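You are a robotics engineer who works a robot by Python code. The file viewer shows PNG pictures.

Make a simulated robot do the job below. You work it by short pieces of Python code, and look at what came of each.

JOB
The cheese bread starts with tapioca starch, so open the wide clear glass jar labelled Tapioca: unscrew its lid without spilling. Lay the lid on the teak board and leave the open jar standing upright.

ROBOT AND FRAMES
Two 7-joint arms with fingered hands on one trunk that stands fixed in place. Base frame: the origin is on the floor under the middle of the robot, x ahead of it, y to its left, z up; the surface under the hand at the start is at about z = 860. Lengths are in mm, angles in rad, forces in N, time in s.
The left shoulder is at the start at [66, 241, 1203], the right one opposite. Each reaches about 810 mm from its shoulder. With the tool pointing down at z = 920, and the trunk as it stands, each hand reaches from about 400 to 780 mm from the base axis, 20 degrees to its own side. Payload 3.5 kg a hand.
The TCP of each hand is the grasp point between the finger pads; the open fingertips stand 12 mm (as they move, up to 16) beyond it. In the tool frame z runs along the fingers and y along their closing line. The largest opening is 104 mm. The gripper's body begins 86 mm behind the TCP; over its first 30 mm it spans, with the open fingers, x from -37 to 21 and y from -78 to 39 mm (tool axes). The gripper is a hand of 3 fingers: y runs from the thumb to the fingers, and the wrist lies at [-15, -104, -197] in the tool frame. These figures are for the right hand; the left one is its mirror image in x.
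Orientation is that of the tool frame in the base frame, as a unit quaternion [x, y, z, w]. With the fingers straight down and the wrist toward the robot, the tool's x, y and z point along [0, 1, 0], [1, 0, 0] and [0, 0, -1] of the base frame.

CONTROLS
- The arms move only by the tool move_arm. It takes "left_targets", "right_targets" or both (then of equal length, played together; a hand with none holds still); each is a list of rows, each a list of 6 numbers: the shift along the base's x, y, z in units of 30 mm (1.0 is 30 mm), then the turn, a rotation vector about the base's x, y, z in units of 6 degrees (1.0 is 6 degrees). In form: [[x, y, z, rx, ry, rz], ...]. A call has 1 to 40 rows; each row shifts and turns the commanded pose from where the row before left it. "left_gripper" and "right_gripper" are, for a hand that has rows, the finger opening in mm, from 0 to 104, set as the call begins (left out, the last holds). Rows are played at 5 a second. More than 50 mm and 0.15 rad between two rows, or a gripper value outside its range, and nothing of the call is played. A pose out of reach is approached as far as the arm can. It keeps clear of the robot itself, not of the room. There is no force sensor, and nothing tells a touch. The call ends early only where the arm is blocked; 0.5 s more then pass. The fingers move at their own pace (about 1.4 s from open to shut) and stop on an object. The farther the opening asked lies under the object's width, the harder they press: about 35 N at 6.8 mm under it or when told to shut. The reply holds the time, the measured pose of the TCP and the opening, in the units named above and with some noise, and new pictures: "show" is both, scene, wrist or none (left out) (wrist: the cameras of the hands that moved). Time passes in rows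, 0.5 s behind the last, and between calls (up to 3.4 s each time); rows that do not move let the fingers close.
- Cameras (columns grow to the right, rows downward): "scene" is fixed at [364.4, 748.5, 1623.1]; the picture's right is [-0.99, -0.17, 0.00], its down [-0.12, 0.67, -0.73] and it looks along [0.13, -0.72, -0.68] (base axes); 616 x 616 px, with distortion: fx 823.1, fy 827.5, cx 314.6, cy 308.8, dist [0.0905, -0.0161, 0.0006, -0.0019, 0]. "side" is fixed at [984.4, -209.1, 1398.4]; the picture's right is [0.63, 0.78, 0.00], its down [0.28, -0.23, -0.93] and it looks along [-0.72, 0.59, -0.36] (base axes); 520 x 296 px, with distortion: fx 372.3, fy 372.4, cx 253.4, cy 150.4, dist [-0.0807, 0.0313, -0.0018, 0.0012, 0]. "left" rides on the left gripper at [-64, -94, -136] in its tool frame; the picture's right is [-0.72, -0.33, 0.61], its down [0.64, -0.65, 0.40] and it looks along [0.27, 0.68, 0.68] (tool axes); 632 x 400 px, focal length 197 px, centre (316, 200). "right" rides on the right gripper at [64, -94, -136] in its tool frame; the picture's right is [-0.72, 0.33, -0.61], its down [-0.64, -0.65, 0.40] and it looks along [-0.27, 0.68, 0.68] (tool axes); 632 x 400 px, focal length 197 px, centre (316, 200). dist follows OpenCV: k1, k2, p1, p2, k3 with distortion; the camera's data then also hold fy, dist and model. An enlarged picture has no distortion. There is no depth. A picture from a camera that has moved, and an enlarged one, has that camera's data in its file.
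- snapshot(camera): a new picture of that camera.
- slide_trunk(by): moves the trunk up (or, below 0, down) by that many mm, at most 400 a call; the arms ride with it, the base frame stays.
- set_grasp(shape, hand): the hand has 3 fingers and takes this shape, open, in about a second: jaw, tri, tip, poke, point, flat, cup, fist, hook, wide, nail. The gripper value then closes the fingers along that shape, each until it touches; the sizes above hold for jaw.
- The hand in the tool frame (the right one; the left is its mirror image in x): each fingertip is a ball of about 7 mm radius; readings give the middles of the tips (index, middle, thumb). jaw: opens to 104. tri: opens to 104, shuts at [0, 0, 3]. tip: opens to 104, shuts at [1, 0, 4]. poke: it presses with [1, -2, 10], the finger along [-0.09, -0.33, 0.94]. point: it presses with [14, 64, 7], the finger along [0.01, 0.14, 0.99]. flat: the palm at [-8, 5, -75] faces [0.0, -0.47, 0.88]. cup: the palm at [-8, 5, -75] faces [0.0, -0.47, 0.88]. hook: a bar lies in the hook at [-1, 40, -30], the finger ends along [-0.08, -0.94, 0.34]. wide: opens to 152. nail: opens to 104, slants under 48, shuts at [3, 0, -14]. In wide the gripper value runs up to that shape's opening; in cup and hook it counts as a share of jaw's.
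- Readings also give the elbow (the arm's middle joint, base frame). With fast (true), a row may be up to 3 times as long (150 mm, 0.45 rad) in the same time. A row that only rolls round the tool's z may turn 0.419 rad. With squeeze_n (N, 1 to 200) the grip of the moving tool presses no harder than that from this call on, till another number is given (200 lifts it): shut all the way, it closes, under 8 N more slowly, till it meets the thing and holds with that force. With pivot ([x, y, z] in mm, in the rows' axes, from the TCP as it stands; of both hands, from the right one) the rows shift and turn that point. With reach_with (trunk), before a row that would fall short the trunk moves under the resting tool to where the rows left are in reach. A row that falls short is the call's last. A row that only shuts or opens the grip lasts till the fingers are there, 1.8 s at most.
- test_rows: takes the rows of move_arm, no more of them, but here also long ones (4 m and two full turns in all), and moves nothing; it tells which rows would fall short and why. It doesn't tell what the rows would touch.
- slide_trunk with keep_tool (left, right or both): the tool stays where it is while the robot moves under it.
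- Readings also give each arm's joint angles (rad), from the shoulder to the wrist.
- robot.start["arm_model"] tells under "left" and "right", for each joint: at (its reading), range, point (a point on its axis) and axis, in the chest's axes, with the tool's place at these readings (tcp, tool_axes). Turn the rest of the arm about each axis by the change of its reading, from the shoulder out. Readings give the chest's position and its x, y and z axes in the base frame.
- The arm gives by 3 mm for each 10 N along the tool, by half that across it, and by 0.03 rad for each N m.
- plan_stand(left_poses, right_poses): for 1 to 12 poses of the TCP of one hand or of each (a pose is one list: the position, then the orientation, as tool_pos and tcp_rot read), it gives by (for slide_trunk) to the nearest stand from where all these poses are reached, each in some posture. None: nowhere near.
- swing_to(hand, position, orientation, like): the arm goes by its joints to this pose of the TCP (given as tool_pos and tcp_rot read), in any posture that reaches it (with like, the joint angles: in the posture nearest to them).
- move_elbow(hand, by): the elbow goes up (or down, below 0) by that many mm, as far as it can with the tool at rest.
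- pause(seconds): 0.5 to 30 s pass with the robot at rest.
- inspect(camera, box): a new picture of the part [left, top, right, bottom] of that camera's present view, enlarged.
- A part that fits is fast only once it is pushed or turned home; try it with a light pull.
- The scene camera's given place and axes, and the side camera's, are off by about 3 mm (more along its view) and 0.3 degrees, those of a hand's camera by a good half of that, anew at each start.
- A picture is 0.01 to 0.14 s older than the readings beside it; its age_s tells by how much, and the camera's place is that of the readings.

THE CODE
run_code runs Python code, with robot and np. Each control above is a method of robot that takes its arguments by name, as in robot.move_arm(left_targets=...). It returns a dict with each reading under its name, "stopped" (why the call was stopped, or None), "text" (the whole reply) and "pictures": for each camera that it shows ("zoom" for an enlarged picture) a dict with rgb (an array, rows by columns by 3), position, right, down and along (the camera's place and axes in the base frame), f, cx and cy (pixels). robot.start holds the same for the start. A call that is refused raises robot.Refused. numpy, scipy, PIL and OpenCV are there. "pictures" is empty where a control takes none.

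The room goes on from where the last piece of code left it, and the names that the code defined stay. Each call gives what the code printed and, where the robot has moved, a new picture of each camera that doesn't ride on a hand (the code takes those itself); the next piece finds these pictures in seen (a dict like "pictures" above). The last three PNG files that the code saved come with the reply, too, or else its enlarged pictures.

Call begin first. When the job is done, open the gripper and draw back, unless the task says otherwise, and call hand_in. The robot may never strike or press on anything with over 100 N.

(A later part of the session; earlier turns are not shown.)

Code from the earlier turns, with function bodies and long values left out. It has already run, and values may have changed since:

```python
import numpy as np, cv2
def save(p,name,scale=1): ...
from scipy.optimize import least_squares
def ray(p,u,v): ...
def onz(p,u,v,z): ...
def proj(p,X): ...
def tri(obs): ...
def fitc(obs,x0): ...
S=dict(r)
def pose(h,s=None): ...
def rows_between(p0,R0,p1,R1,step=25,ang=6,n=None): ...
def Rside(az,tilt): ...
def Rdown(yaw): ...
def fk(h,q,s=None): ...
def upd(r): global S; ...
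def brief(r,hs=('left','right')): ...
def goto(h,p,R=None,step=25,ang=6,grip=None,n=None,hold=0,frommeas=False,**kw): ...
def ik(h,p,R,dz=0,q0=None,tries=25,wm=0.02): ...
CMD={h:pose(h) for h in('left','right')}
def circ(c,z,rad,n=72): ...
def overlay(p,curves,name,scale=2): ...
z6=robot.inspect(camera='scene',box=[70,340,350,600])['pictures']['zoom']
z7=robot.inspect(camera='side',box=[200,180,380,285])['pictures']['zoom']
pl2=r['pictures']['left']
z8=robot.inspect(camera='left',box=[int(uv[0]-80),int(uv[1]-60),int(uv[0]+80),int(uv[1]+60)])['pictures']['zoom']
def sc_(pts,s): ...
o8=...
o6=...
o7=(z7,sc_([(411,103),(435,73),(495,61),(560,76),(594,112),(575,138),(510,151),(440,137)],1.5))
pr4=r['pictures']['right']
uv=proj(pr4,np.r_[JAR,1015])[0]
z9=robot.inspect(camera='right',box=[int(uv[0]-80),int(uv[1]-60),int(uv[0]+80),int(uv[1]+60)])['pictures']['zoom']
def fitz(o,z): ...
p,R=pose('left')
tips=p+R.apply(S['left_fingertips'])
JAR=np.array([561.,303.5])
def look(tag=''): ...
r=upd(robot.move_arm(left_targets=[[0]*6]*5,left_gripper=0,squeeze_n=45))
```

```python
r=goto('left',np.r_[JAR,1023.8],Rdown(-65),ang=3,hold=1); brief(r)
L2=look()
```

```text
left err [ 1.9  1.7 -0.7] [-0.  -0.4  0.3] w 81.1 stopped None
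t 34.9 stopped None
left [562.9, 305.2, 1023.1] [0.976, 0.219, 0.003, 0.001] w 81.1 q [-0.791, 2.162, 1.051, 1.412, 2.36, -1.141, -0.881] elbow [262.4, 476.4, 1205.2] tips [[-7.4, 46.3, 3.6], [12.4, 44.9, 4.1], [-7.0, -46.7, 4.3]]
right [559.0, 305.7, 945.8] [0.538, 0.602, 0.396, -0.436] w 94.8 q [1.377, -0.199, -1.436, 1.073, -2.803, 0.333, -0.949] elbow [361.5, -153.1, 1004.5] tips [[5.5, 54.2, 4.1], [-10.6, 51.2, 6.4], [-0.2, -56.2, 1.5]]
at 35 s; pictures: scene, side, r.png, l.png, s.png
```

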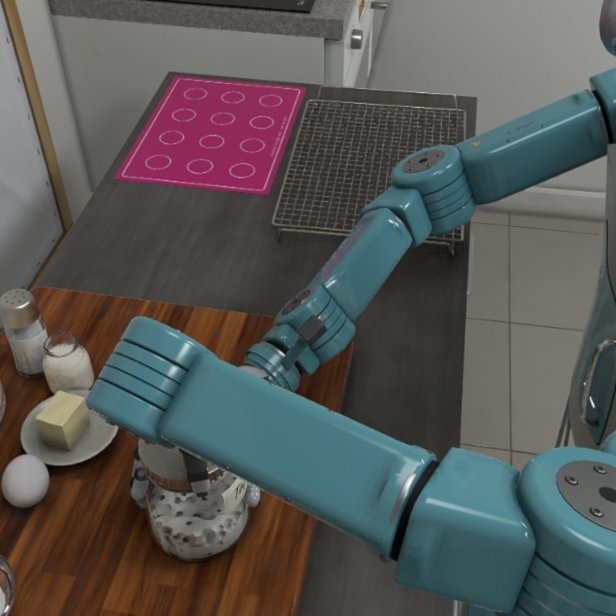

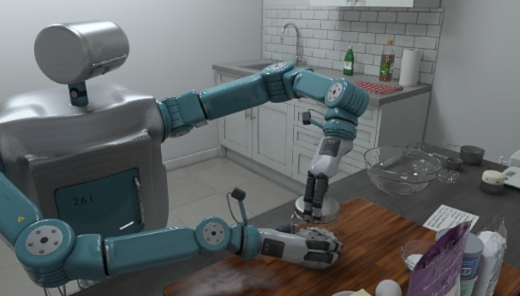

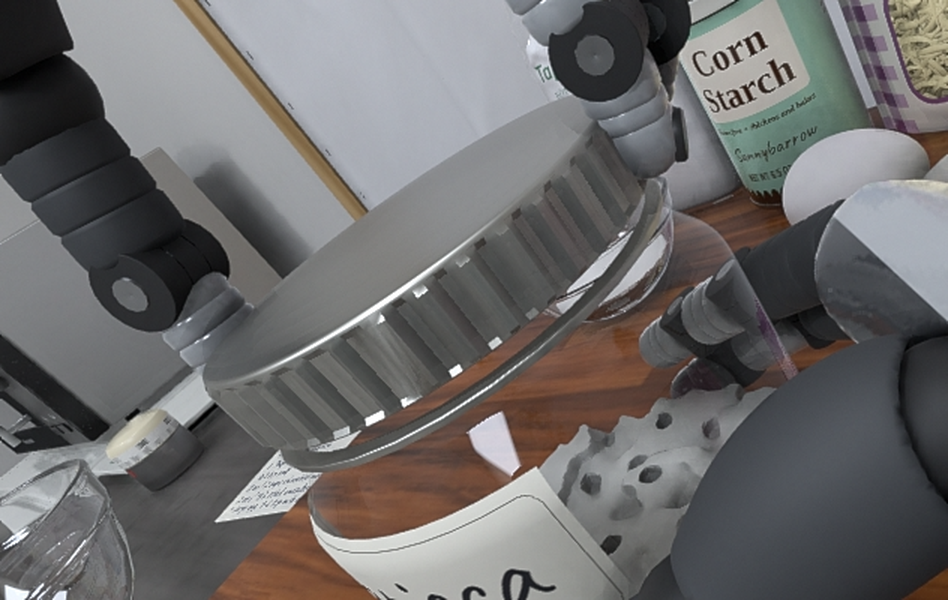

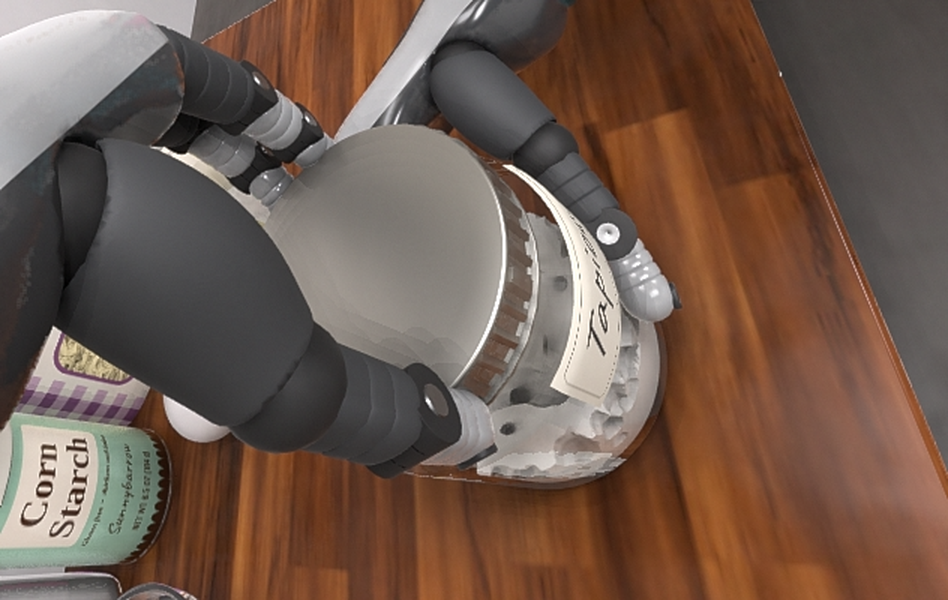

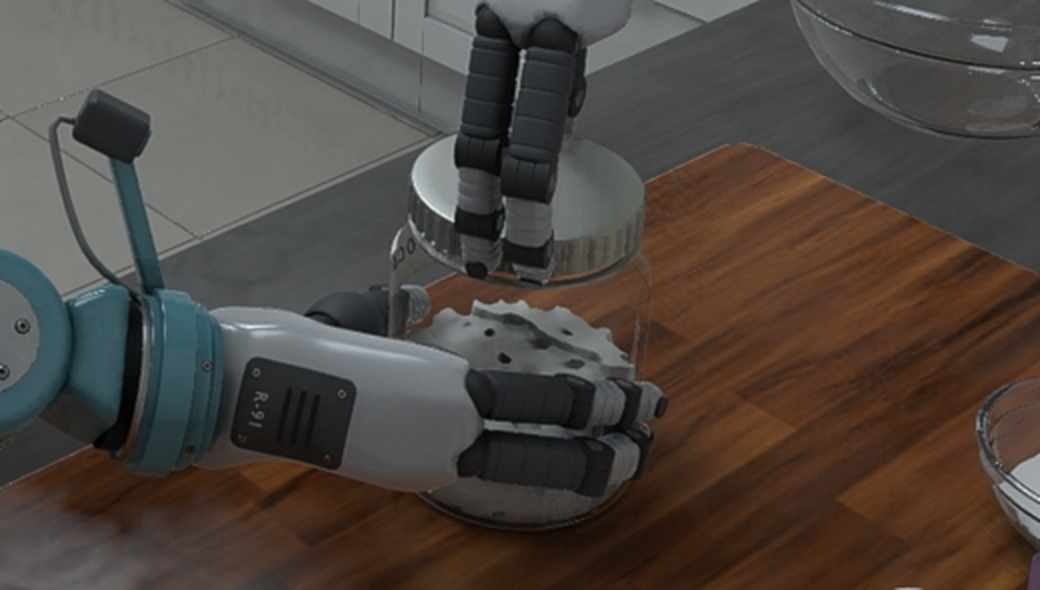

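```python
r=goto('left',np.r_[JAR,1024.5],Rdown(0),ang=4,hold=1); brief(r)
L3=look()
```

```text
left err [-0.5  0.9 -0.6] [0.2 0.  0. ] w 81.1 stopped None
t 38.7 stopped None
left [560.5, 304.4, 1023.9] [0.707, 0.707, 0.001, -0.001] w 81.1 q [-0.375, 2.234, 0.632, 1.895, 1.573, -0.878, 0.885] elbow [223.1, 470.0, 1268.0] tips [[-8.9, 46.3, 4.2], [10.2, 45.6, 4.0], [-1.0, -48.3, 2.9]]
right [559.7, 304.4, 947.3] [0.54, 0.6, 0.393, -0.44] w 94.8 q [1.388, -0.201, -1.445, 1.068, -2.782, 0.33, -0.948] elbow [362.8, -153.1, 1010.4] tips [[5.8, 54.0, 4.7], [-10.6, 51.2, 6.4], [-0.2, -56.1, 1.7]]
at 39 s; pictures: scene, side, r.png, l.png, s.png
```

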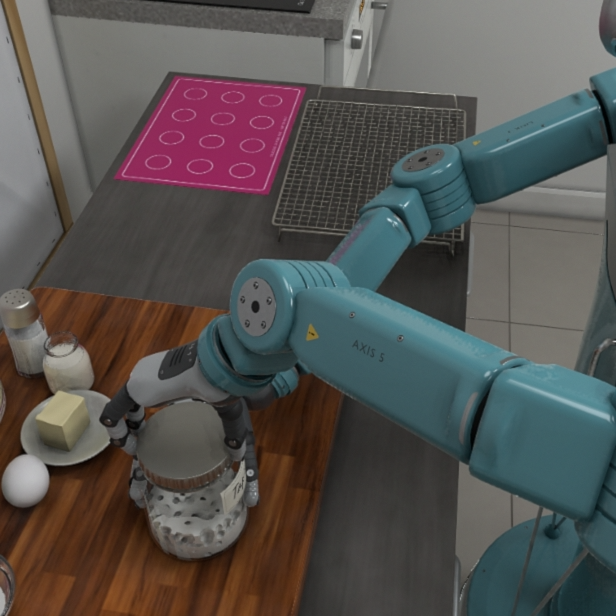

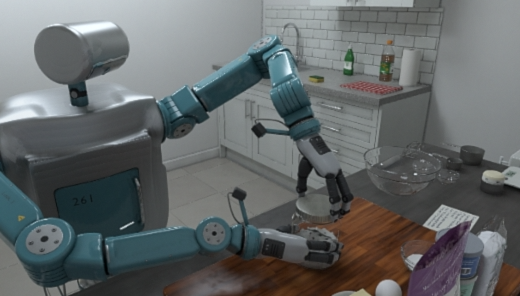

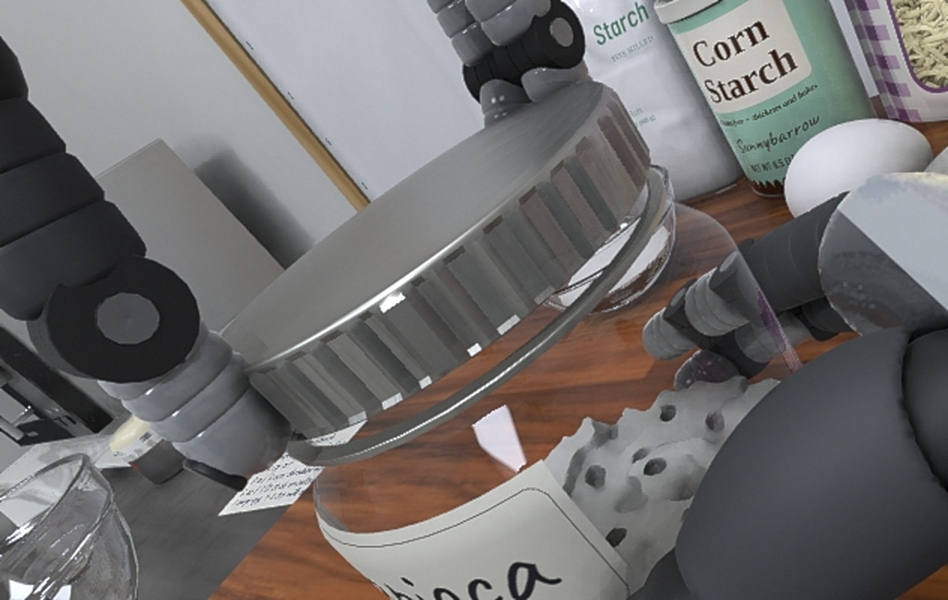

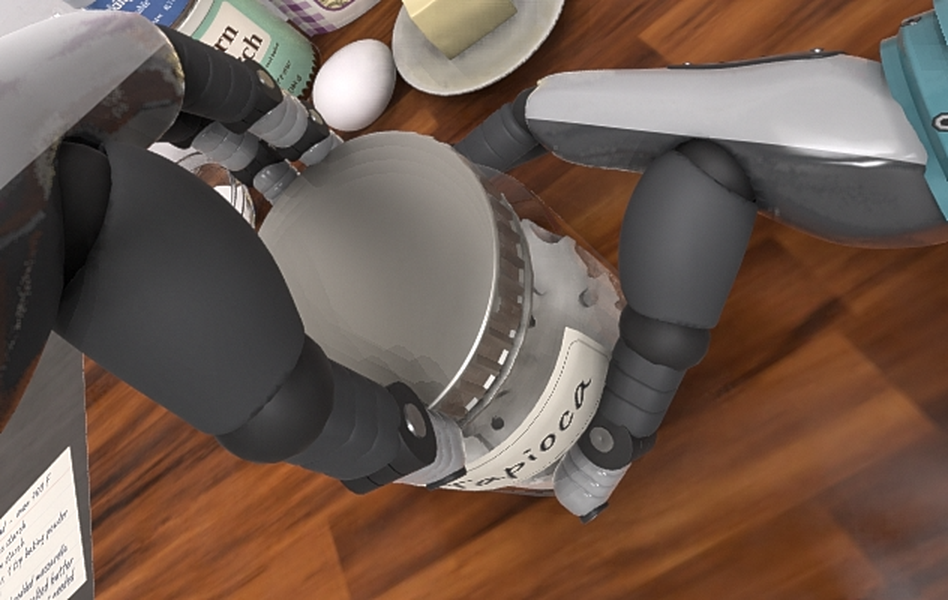

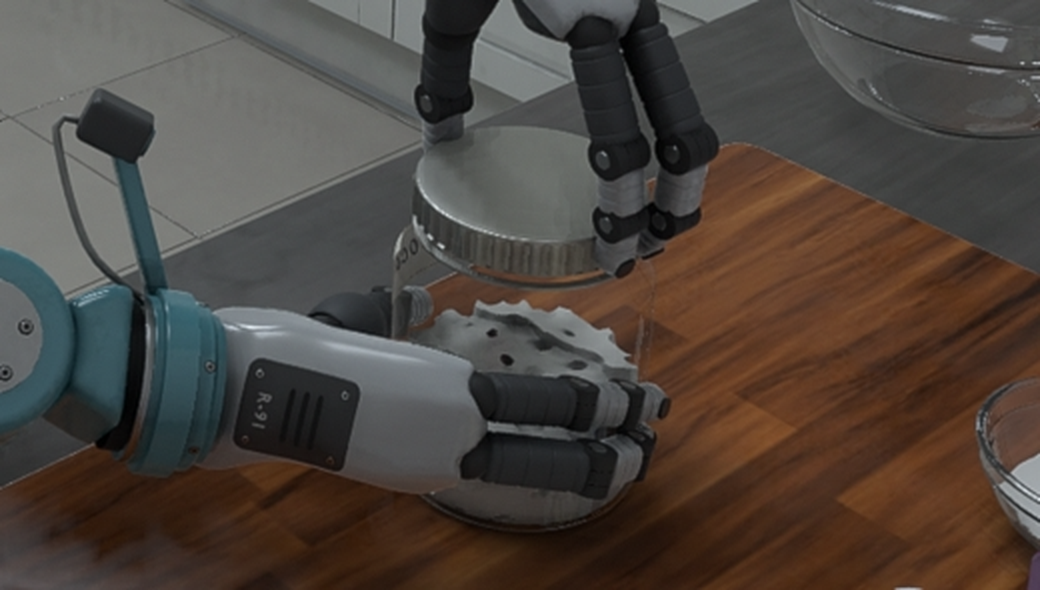

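```python
p0,R0=CMD['left']
print(robot.test_rows(left_targets=rows_between(p0,R0,np.r_[JAR,1025.4],Rdown(75),25,5))['text'])
r=goto('left',np.r_[JAR,1025.4],Rdown(65),ang=4,hold=1); brief(r)
L4=look()
```

```text
every row is in reach
left fingertips at the last pose, as now bent (base frame): [[582.0, 347.0, 1021.0], [563.0, 352.0, 1021.0], [549.0, 258.0, 1022.0]]
left err [-1.   2.   1.4] [-0.2 -0.2 -0.5] w 80.9 stopped None
t 42.3 stopped None
left [560.0, 305.5, 1026.8] [0.221, 0.975, -0.001, 0.002] w 80.9 q [-0.665, 2.487, 0.946, 1.726, 1.497, -1.628, 2.016] elbow [297.4, 404.3, 1264.0] tips [[-8.6, 45.4, 3.4], [10.2, 45.6, 4.0], [0.5, -46.7, 3.4]]
right [560.2, 304.5, 947.3] [0.54, 0.6, 0.393, -0.44] w 94.8 q [1.407, -0.201, -1.478, 1.061, -2.803, 0.321, -0.887] elbow [364.6, -152.1, 1013.0] tips [[5.8, 54.0, 4.7], [-10.6, 51.2, 6.4], [-1.4, -54.8, 2.0]]
at 42 s; pictures: scene, side, r.png, l.png, s.png
```

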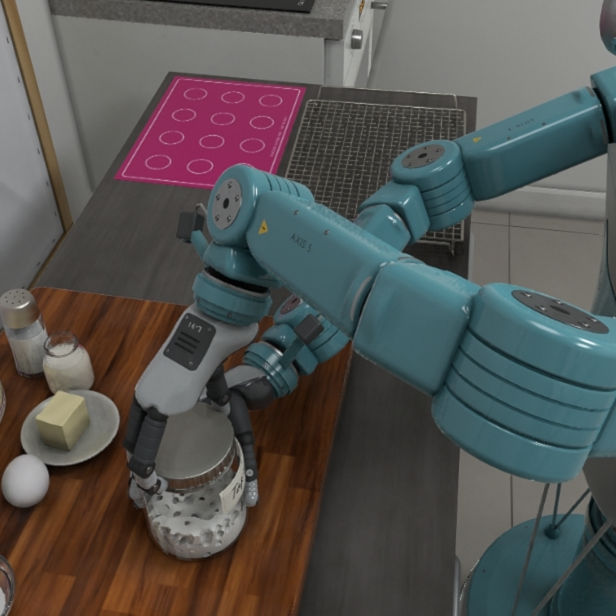

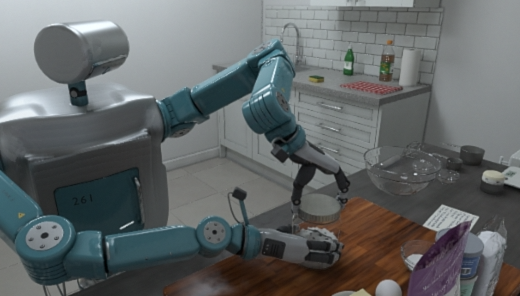

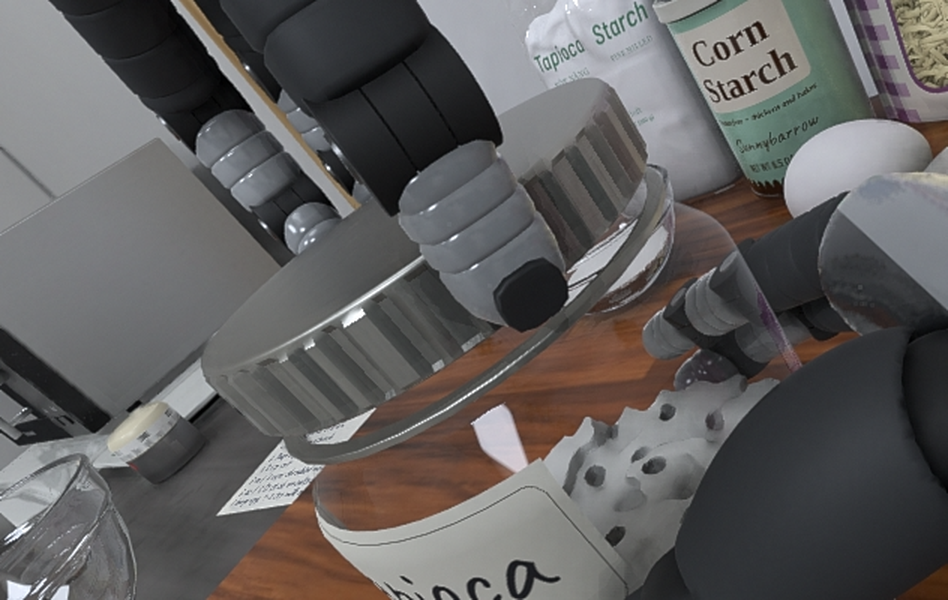

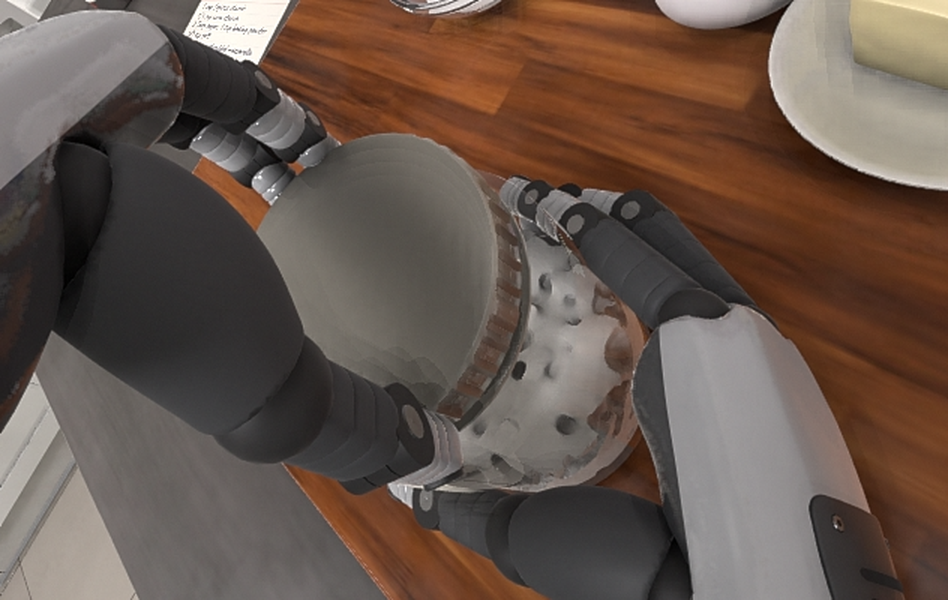

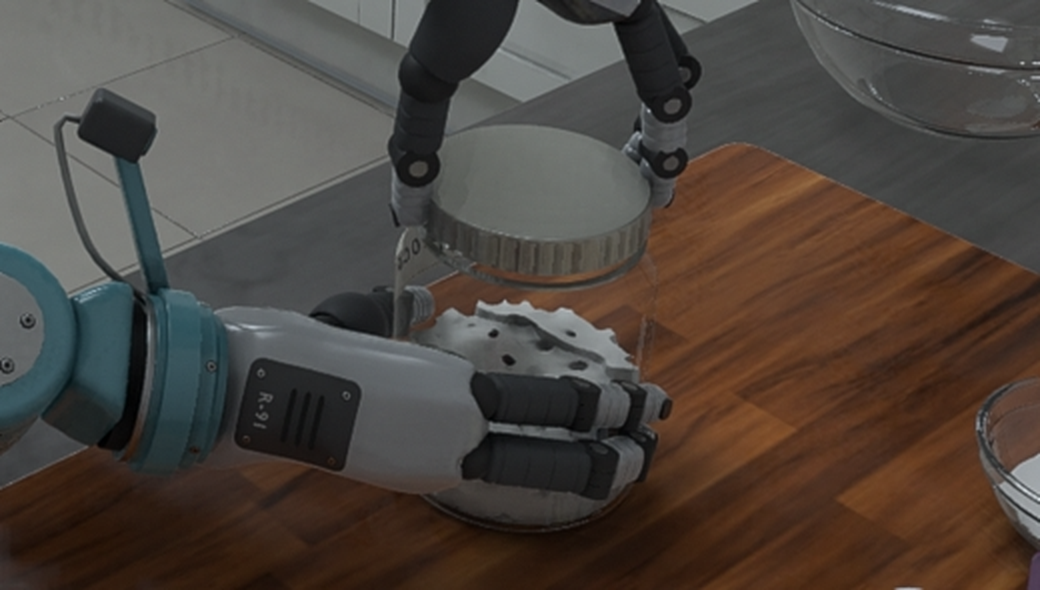

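```python
r=upd(robot.move_arm(left_targets=[[0]*6]*3,left_gripper=104)); print(r['left_grip_width'])
r=goto('left',np.r_[JAR,1050],Rdown(65),step=10)
p0,R0=CMD['left']
print(robot.test_rows(left_targets=rows_between(p0,R0,p0,Rdown(-95),25,6))['text'])
r=goto('left',np.r_[JAR,1050],Rdown(-95),ang=6,hold=1)
r=goto('left',np.r_[JAR,1025.5],Rdown(-95),step=5,hold=1); brief(r)
L5=look()
```

```text
101.9
left err [ 0.2  0.6 -0.8] [-0.2 -0.2 -0.4] w 101.9 stopped None
every row is in reach
left fingertips at the last pose, as now bent (base frame): [[548.0, 246.0, 1047.0], [565.0, 245.0, 1046.0], [567.0, 364.0, 1049.0]]
left err [-1.3  1.6 -0.3] [-0.1 -0.1 -0.2] w 101.8 stopped None
left err [ 0.1  1.1 -1. ] [ 0.1 -0.1 -0.2] w 101.8 stopped None
t 52.2 stopped None
left [561.1, 304.6, 1024.5] [0.999, -0.045, 0.001, -0.001] w 101.8 q [-1.018, 2.323, 1.321, 1.065, 2.41, -1.58, -1.391] elbow [309.7, 446.2, 1185.6] tips [[-8.1, 59.1, 3.0], [9.2, 58.7, 4.2], [-0.6, -60.0, 1.3]]
right [559.5, 306.0, 946.3] [0.539, 0.6, 0.396, -0.439] w 94.8 q [1.403, -0.199, -1.47, 1.072, -2.82, 0.33, -0.887] elbow [364.0, -152.2, 1010.7] tips [[5.8, 54.0, 4.7], [-10.6, 51.2, 6.4], [-1.4, -54.8, 2.0]]
at 52 s; pictures: scene, side, r.png, l.png, s.png
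```

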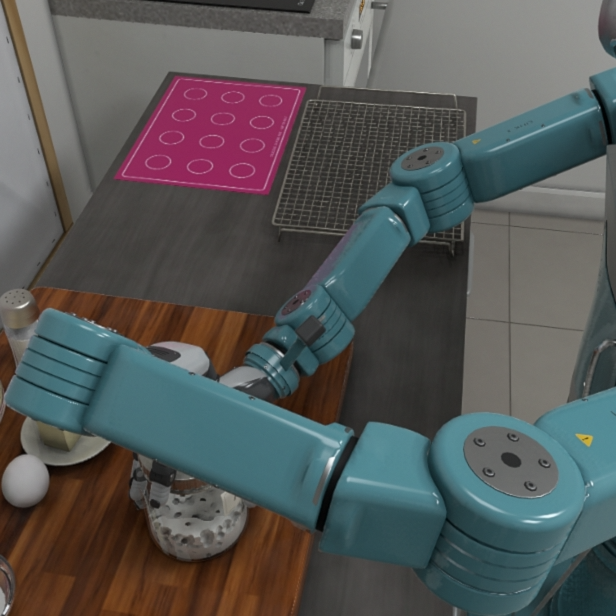

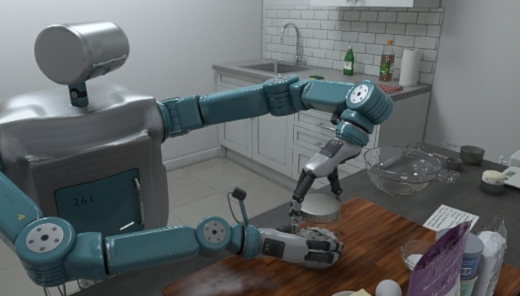

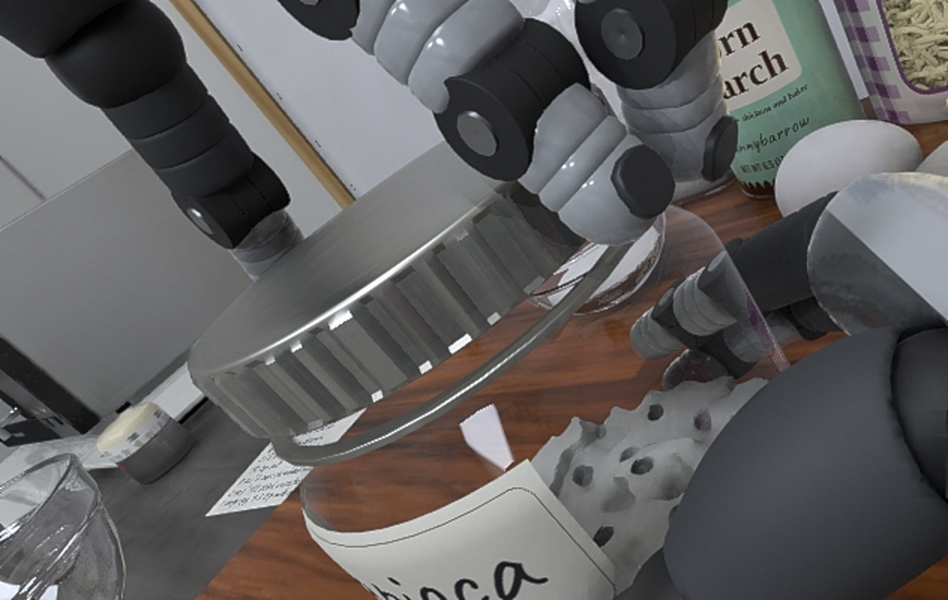

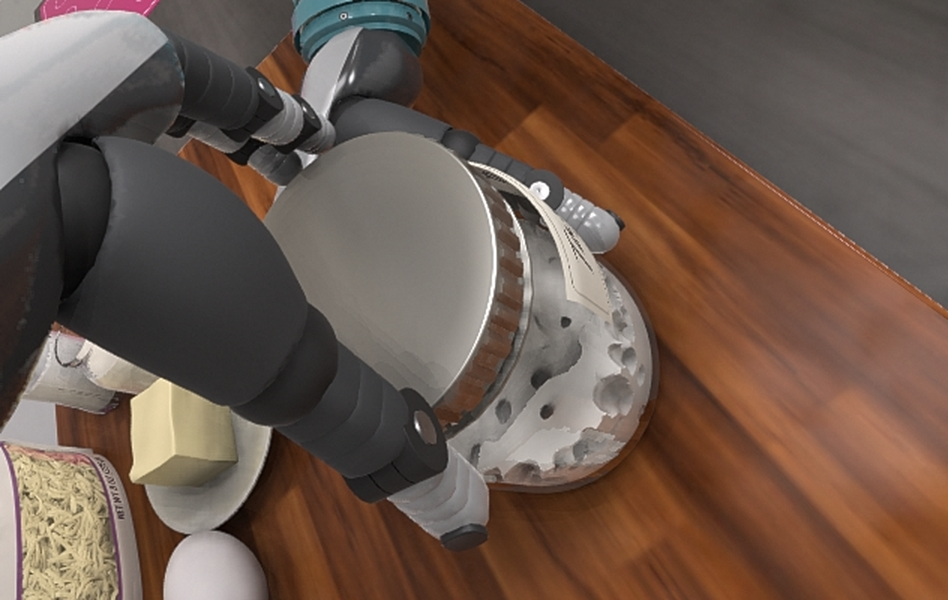

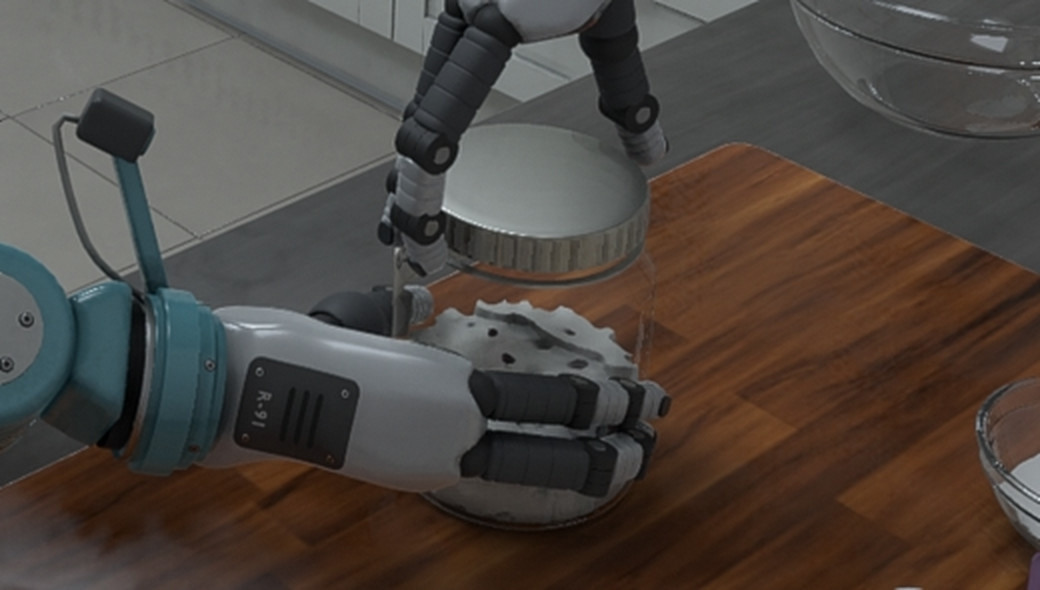

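```python
JAR=np.array([560.5,304.5])
r=goto('left',np.r_[JAR,1026],Rdown(-95),n=1)
r=upd(robot.move_arm(left_targets=[[0]*6]*4,left_gripper=70,squeeze_n=7)); brief(r,['left'])
r=upd(robot.move_arm(left_targets=[[0]*6]*3,left_gripper=0,squeeze_n=28)); brief(r,['left'])
r=goto('left',np.r_[JAR,1027.2],Rdown(-15),ang=4,hold=1); brief(r)
za=look()[0]; save(za,'r0.png',1.5)
r=goto('left',np.r_[JAR,1028.2],Rdown(60),ang=4,hold=1); brief(r)
L6=look()
```

```text
left err [ 0.5  1.5 -0.7] [ 0.1 -0.1 -0.2] w 101.8 stopped None
t 54.3 stopped None
left [561.0, 305.9, 1025.5] [0.999, -0.044, 0.001, 0.0] w 90.5 q [-1.018, 2.321, 1.323, 1.061, 2.41, -1.583, -1.391] elbow [309.7, 446.2, 1185.6] tips [[-9.1, 49.0, 4.9], [8.7, 49.6, 3.8], [-0.2, -50.6, 3.2]]
t 55.5 stopped None
left [561.3, 306.0, 1025.0] [0.999, -0.045, 0.001, 0.0] w 86.7 q [-1.018, 2.321, 1.323, 1.061, 2.41, -1.583, -1.393] elbow [309.7, 446.2, 1185.6] tips [[-9.3, 47.6, 4.3], [9.4, 48.1, 3.7], [0.2, -46.8, 4.0]]
left err [-0.2  2.4 -0.3] [-0.1  0.1 -0.4] w 87.1 stopped None
t 60.3 stopped None
left [560.3, 306.9, 1026.9] [0.795, 0.606, -0.001, 0.0] w 87.1 q [-0.585, 2.075, 0.939, 1.827, 1.655, -0.963, 0.463] elbow [221.9, 494.0, 1218.4] tips [[-9.3, 47.6, 4.3], [9.4, 48.1, 3.7], [0.2, -46.8, 4.0]]
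right [559.9, 305.6, 946.2] [0.539, 0.601, 0.394, -0.44] w 94.8 q [1.407, -0.197, -1.473, 1.072, -2.81, 0.325, -0.888] elbow [366.0, -154.4, 1012.6] tips [[5.8, 54.0, 4.7], [-10.6, 51.2, 6.4], [-0.2, -55.2, 2.3]]
left err [-1.4  1.1  1.2] [-0.3 -0.1 -0.3] w 86.1 stopped None
t 64.4 stopped None
left [559.1, 305.6, 1029.4] [0.261, 0.965, -0.002, 0.001] w 86.1 q [-0.632, 2.468, 0.925, 1.751, 1.489, -1.58, 1.939] elbow [294.2, 409.1, 1270.1] tips [[-8.7, 46.8, 5.3], [9.4, 48.1, 3.7], [1.8, -46.7, 4.3]]
right [559.3, 306.2, 946.5] [0.539, 0.6, 0.396, -0.44] w 93.6 q [1.398, -0.202, -1.471, 1.059, -2.817, 0.319, -0.888] elbow [366.2, -152.8, 1012.1] tips [[4.4, 54.8, 4.5], [-10.9, 52.6, 5.7], [-0.5, -53.4, 2.7]]
at 65 s; pictures: scene, side, r.png, l.png, s.png
```

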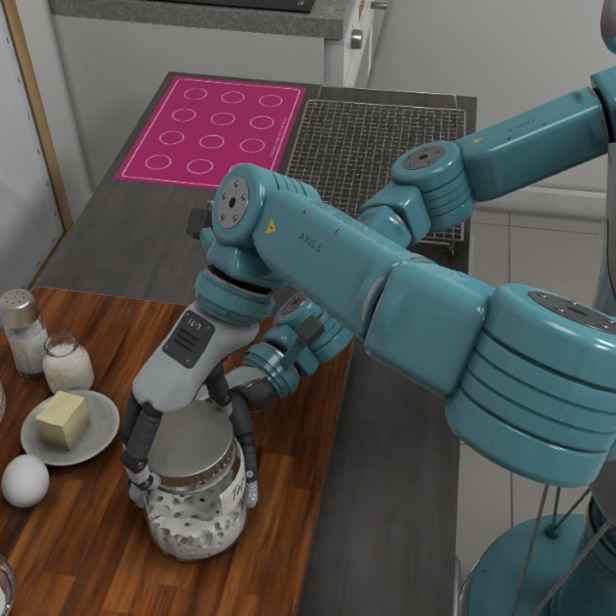

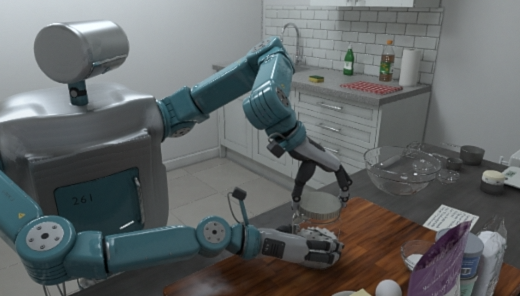

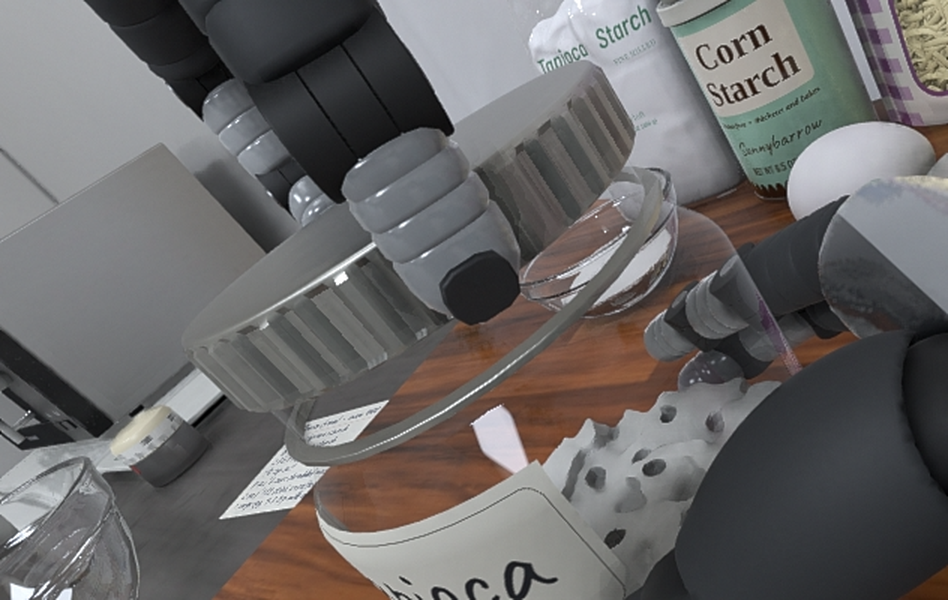

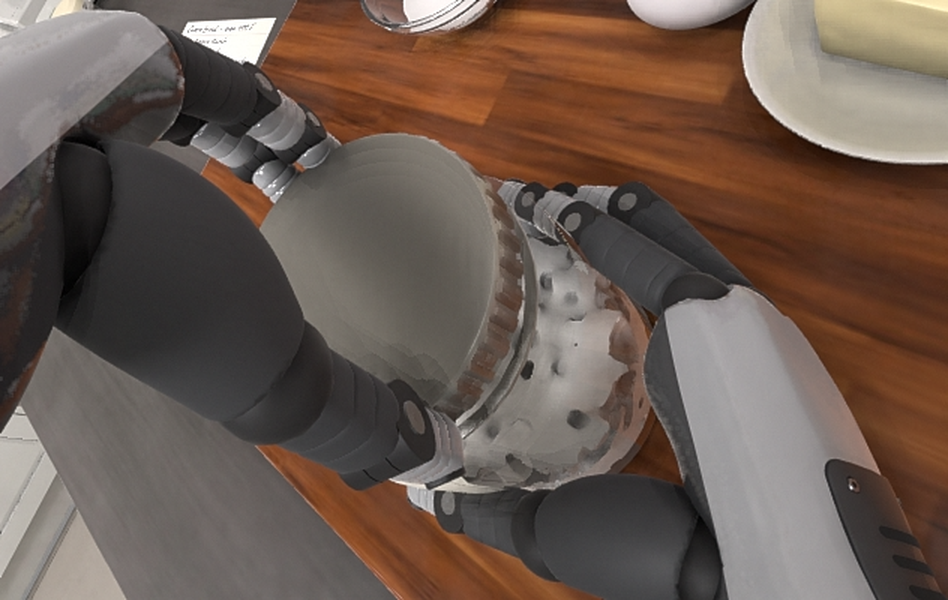

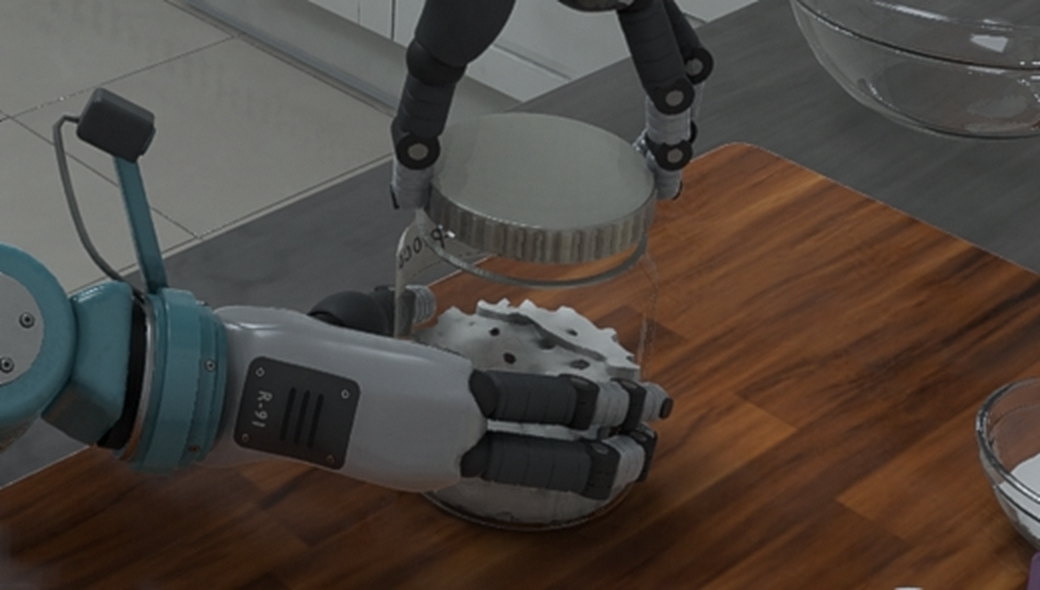

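```python
r=goto('left',np.r_[JAR,1032.2],Rdown(60),step=1.5,hold=1); brief(r)
L7=look()
```

```text
left err [0.2 1.  1.9] [-0.3 -0.1 -0.5] w 86.0 stopped None
t 65.7 stopped None
left [560.7, 305.5, 1034.1] [0.263, 0.965, -0.002, 0.001] w 86.0 q [-0.625, 2.468, 0.925, 1.749, 1.494, -1.583, 1.932] elbow [289.8, 409.5, 1270.9] tips [[-8.7, 46.8, 5.3], [9.0, 47.2, 3.9], [-0.2, -47.1, 3.3]]
right [559.4, 306.3, 946.5] [0.54, 0.6, 0.395, -0.44] w 93.6 q [1.4, -0.202, -1.473, 1.059, -2.813, 0.319, -0.888] elbow [365.0, -151.4, 1012.2] tips [[4.4, 54.8, 4.5], [-10.9, 52.6, 5.7], [-0.5, -53.4, 2.7]]
at 66 s; pictures: scene, side, r.png, l.png, s.png
```

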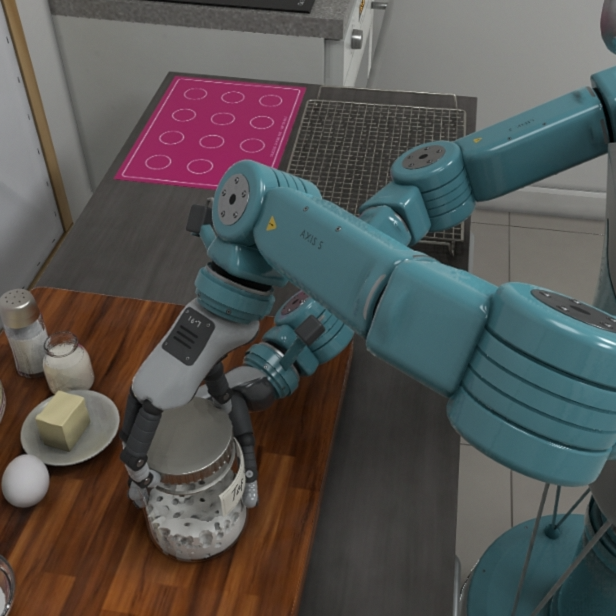

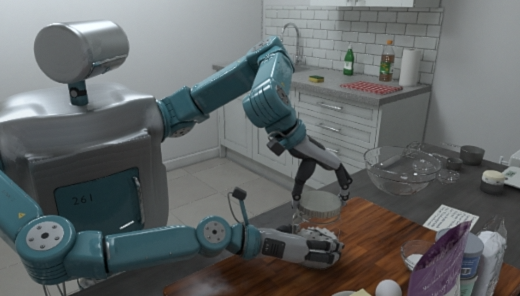

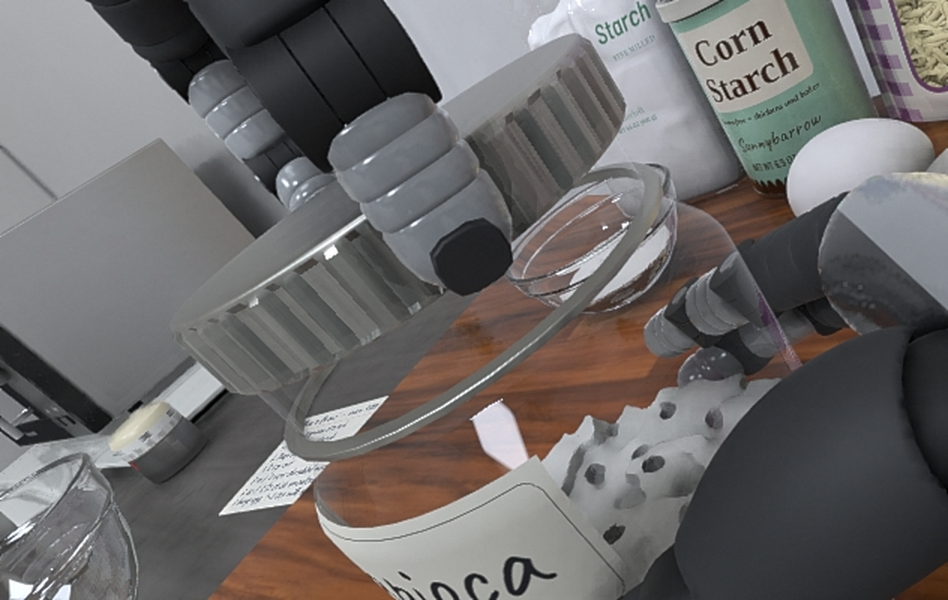

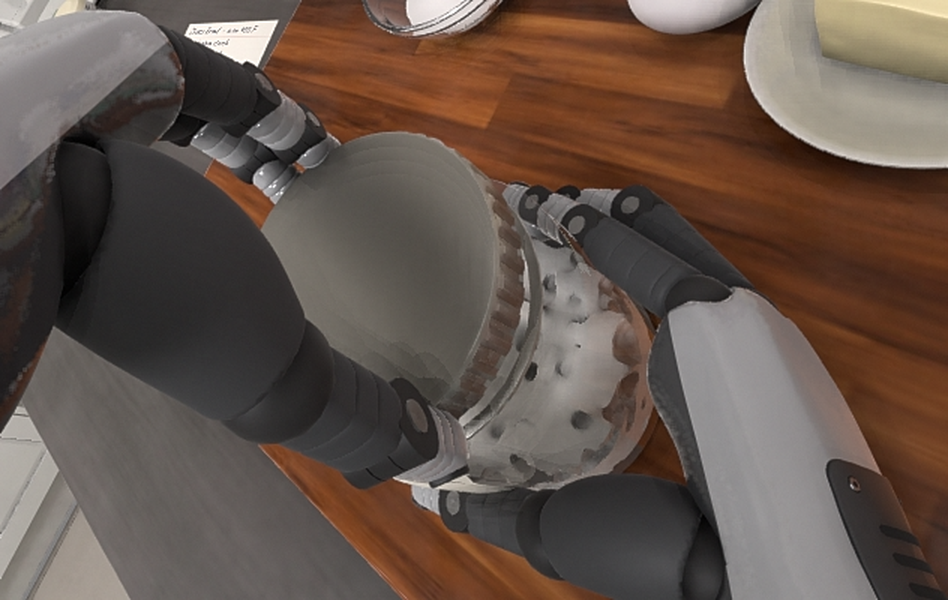

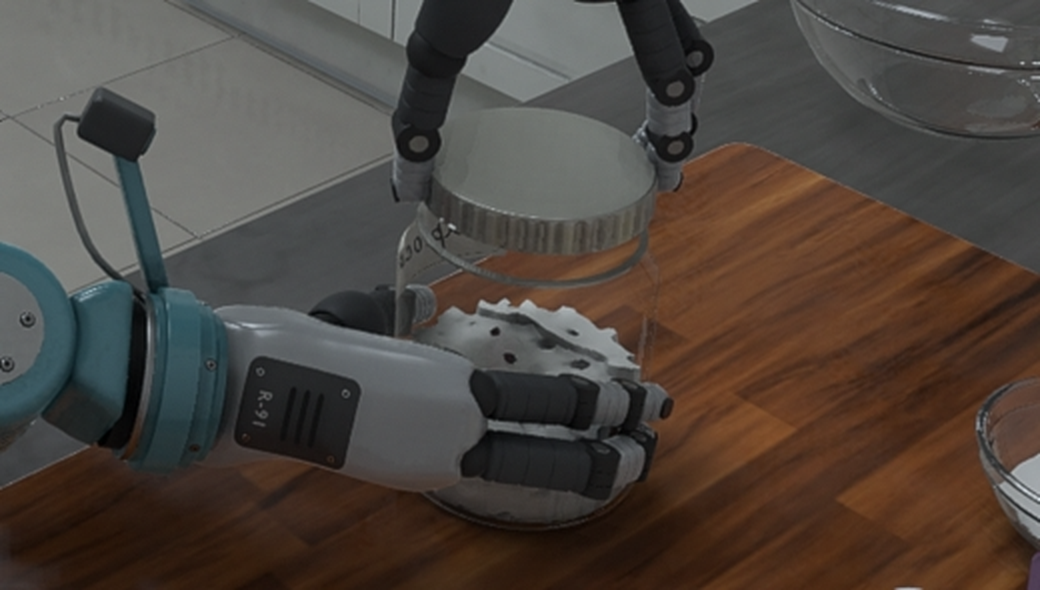

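```python
r=goto('left',np.r_[JAR,1050],Rdown(60),step=3)
r=goto('left',np.r_[JAR,1080],Rdown(50),step=8,ang=3)
PL=np.array([550.,462.])
p0,R0=CMD['left']
rows=rows_between(p0,R0,np.r_[PL,1080],Rdown(0),15,4)+rows_between(np.r_[PL,1080],Rdown(0),np.r_[PL,908],Rdown(0),15,4)
print(robot.test_rows(left_targets=rows)['text'])
r=goto('left',np.r_[PL,1080],Rdown(0),step=12,ang=4,show='wrist'); brief(r)
pa=r['pictures']['left']; overlay(pa,[circ(PL,902,44),circ(PL,902,75)],'l.png',2)
zc=robot.inspect(camera='side',box=[270,140,450,280])['pictures']['zoom']; overlay(zc,[circ(PL,902,44)],'s.png',2)
```

```text
left err [-0.4 -0.6  2.6] [-0.3 -0.1 -0.5] w 86.0 stopped None
left err [0.  1.9 1.2] [-0.  -0.1  0.1] w 86.1 stopped None
every row is in reach
left fingertips at the last pose, as now bent (base frame): [[597.0, 455.0, 905.0], [598.0, 472.0, 906.0], [503.0, 464.0, 906.0]]
left err [-1.8 -0.1  3.5] [-0.1 -0.2 -0.1] w 86.1 stopped None
t 71.5 stopped None
left [548.2, 461.9, 1083.5] [0.708, 0.707, 0.001, 0.002] w 86.1 q [-0.485, 1.885, 1.004, 1.559, 1.651, -1.222, 0.267] elbow [180.3, 517.8, 1194.9] tips [[-8.7, 46.8, 5.3], [8.7, 46.7, 3.8], [0.6, -46.5, 3.7]]
right [559.3, 306.2, 946.3] [0.539, 0.6, 0.396, -0.439] w 93.5 q [1.398, -0.201, -1.47, 1.063, -2.82, 0.323, -0.888] elbow [364.1, -152.9, 1014.3] tips [[4.7, 54.8, 4.4], [-10.9, 52.6, 5.7], [0.7, -53.4, 2.7]]
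at 72 s; pictures: scene, side, l.png, s.png
```

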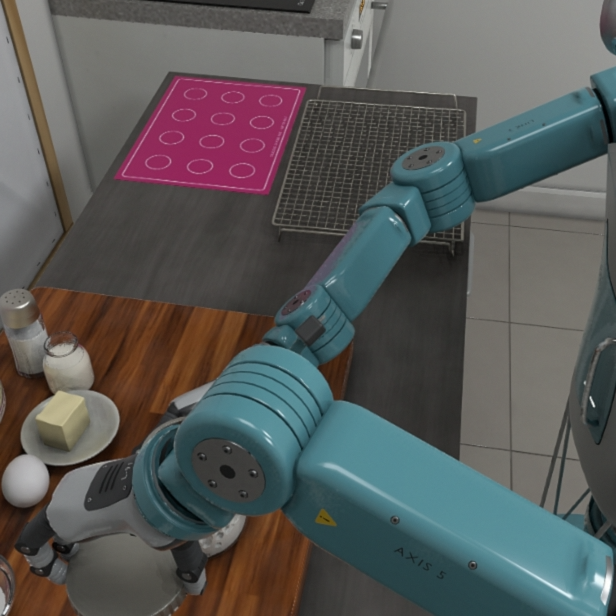

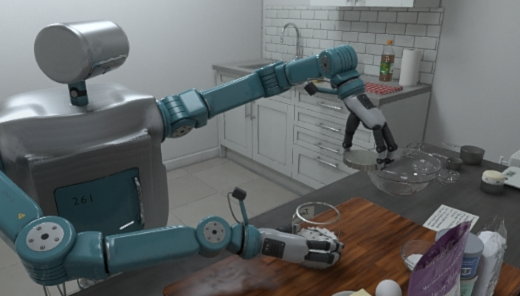

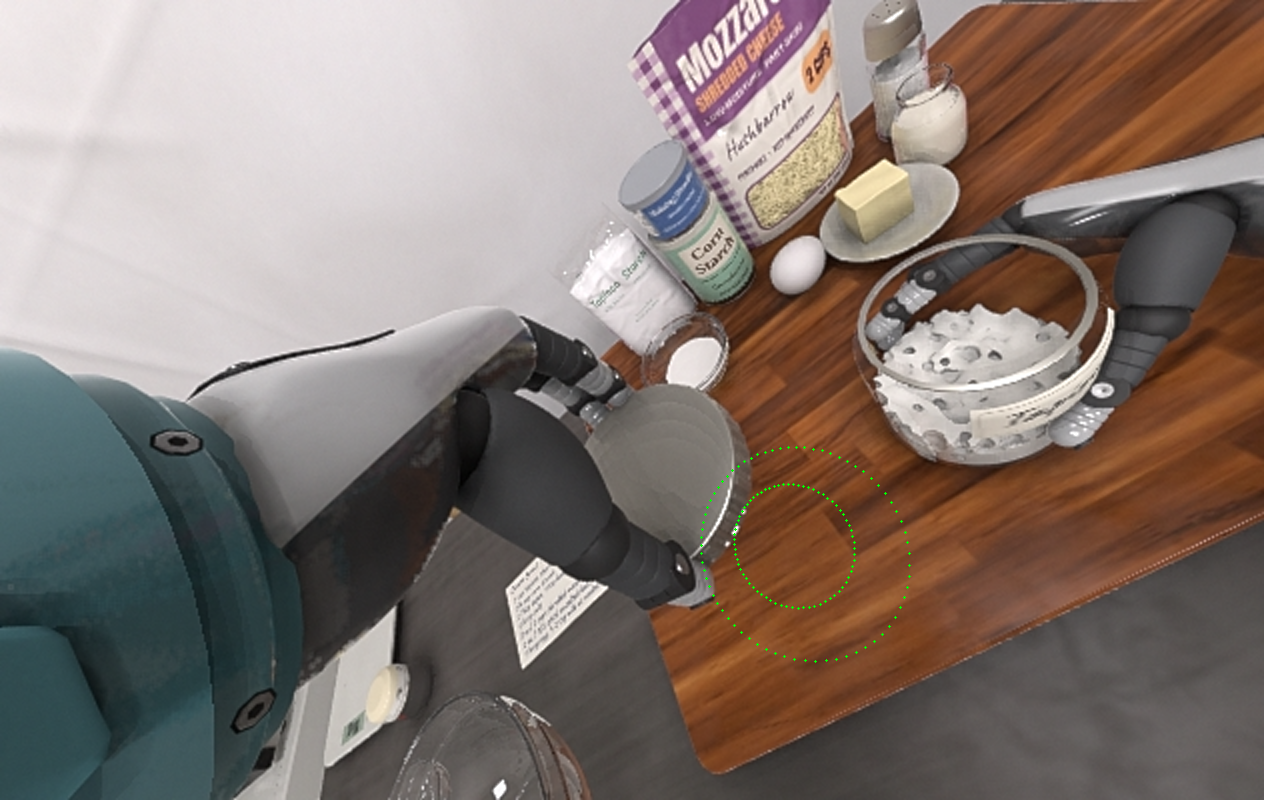

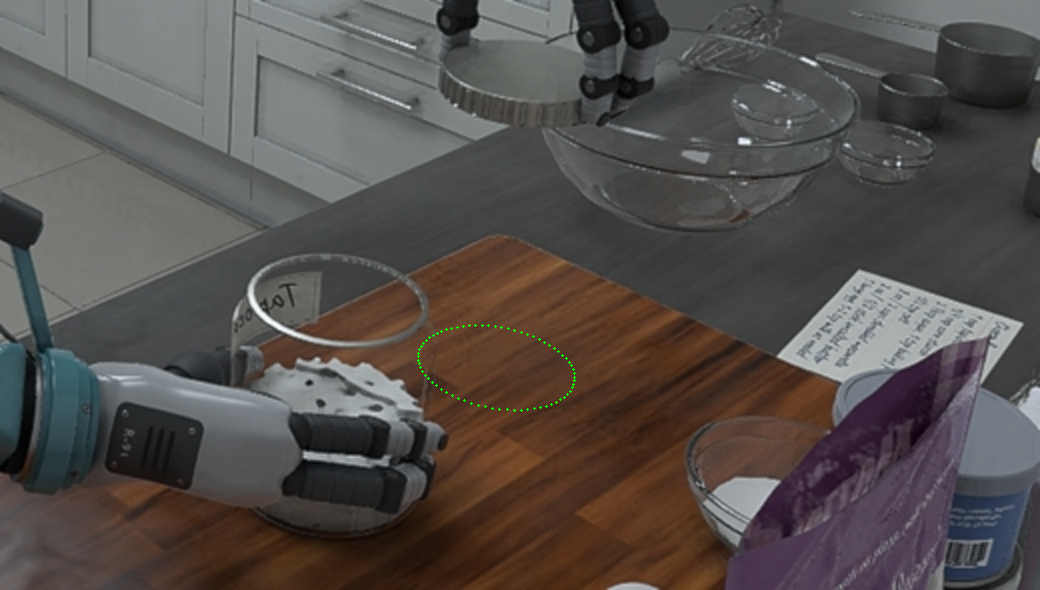

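```python
r=goto('left',np.r_[PL,945],Rdown(0),step=12,hold=1,show='wrist'); brief(r)
pb=r['pictures']['left']; overlay(pb,[circ(PL,902,44)],'l.png',2)
def ortho(p,z,xs,ys):
    X,Y=np.meshgrid(xs,ys); uv=proj(p,np.stack([X.ravel(),Y.ravel(),np.full(X.size,z)],1)).astype(np.float32)
    g=cv2.cvtColor(p['rgb'],cv2.COLOR_RGB2GRAY).astype(np.float32)
    o=cv2.remap(g,uv[:,0].reshape(X.shape),uv[:,1].reshape(X.shape),cv2.INTER_LINEAR)
    return cv2.GaussianBlur(o,(0,0),1.5)-cv2.GaussianBlur(o,(0,0),8)
xs=np.arange(435,490,1.);ys=np.arange(370,440,1.)
for z in range(894,912,2):
    a=ortho(pa,z,xs,ys);b=ortho(pb,z,xs,ys); print(z,round(np.corrcoef(a.ravel(),b.ravel())[0,1],3),end=' | ')
zc=robot.inspect(camera='side',box=[310,180,410,260])['pictures']['zoom']; overlay(zc,[circ(PL,902,44)],'s.png',2)
```

```text
left err [-1.9  0.7  2.1] [-0.1 -0.1  0. ] w 86.1 stopped None
t 74.3 stopped None
left [548.1, 462.7, 947.1] [0.707, 0.707, 0.0, 0.001] w 86.1 q [-0.688, 1.773, 0.876, 1.714, 1.466, -0.911, 0.379] elbow [167.5, 533.3, 1157.5] tips [[-8.7, 46.8, 5.3], [8.7, 46.7, 3.8], [0.6, -46.5, 3.7]]
right [559.3, 306.2, 946.4] [0.54, 0.599, 0.396, -0.439] w 93.6 q [1.4, -0.201, -1.47, 1.066, -2.819, 0.325, -0.888] elbow [365.2, -152.1, 1009.3] tips [[4.7, 54.8, 4.4], [-10.9, 52.6, 5.7], [-0.6, -54.7, 2.6]]
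894 0.956 | 896 0.956 | 898 0.954 | 900 0.953 | 902 0.95 | 904 0.946 | 906 0.941 | 908 0.937 | 910 0.931 |
at 74 s; pictures: scene, side, l.png, s.png
```

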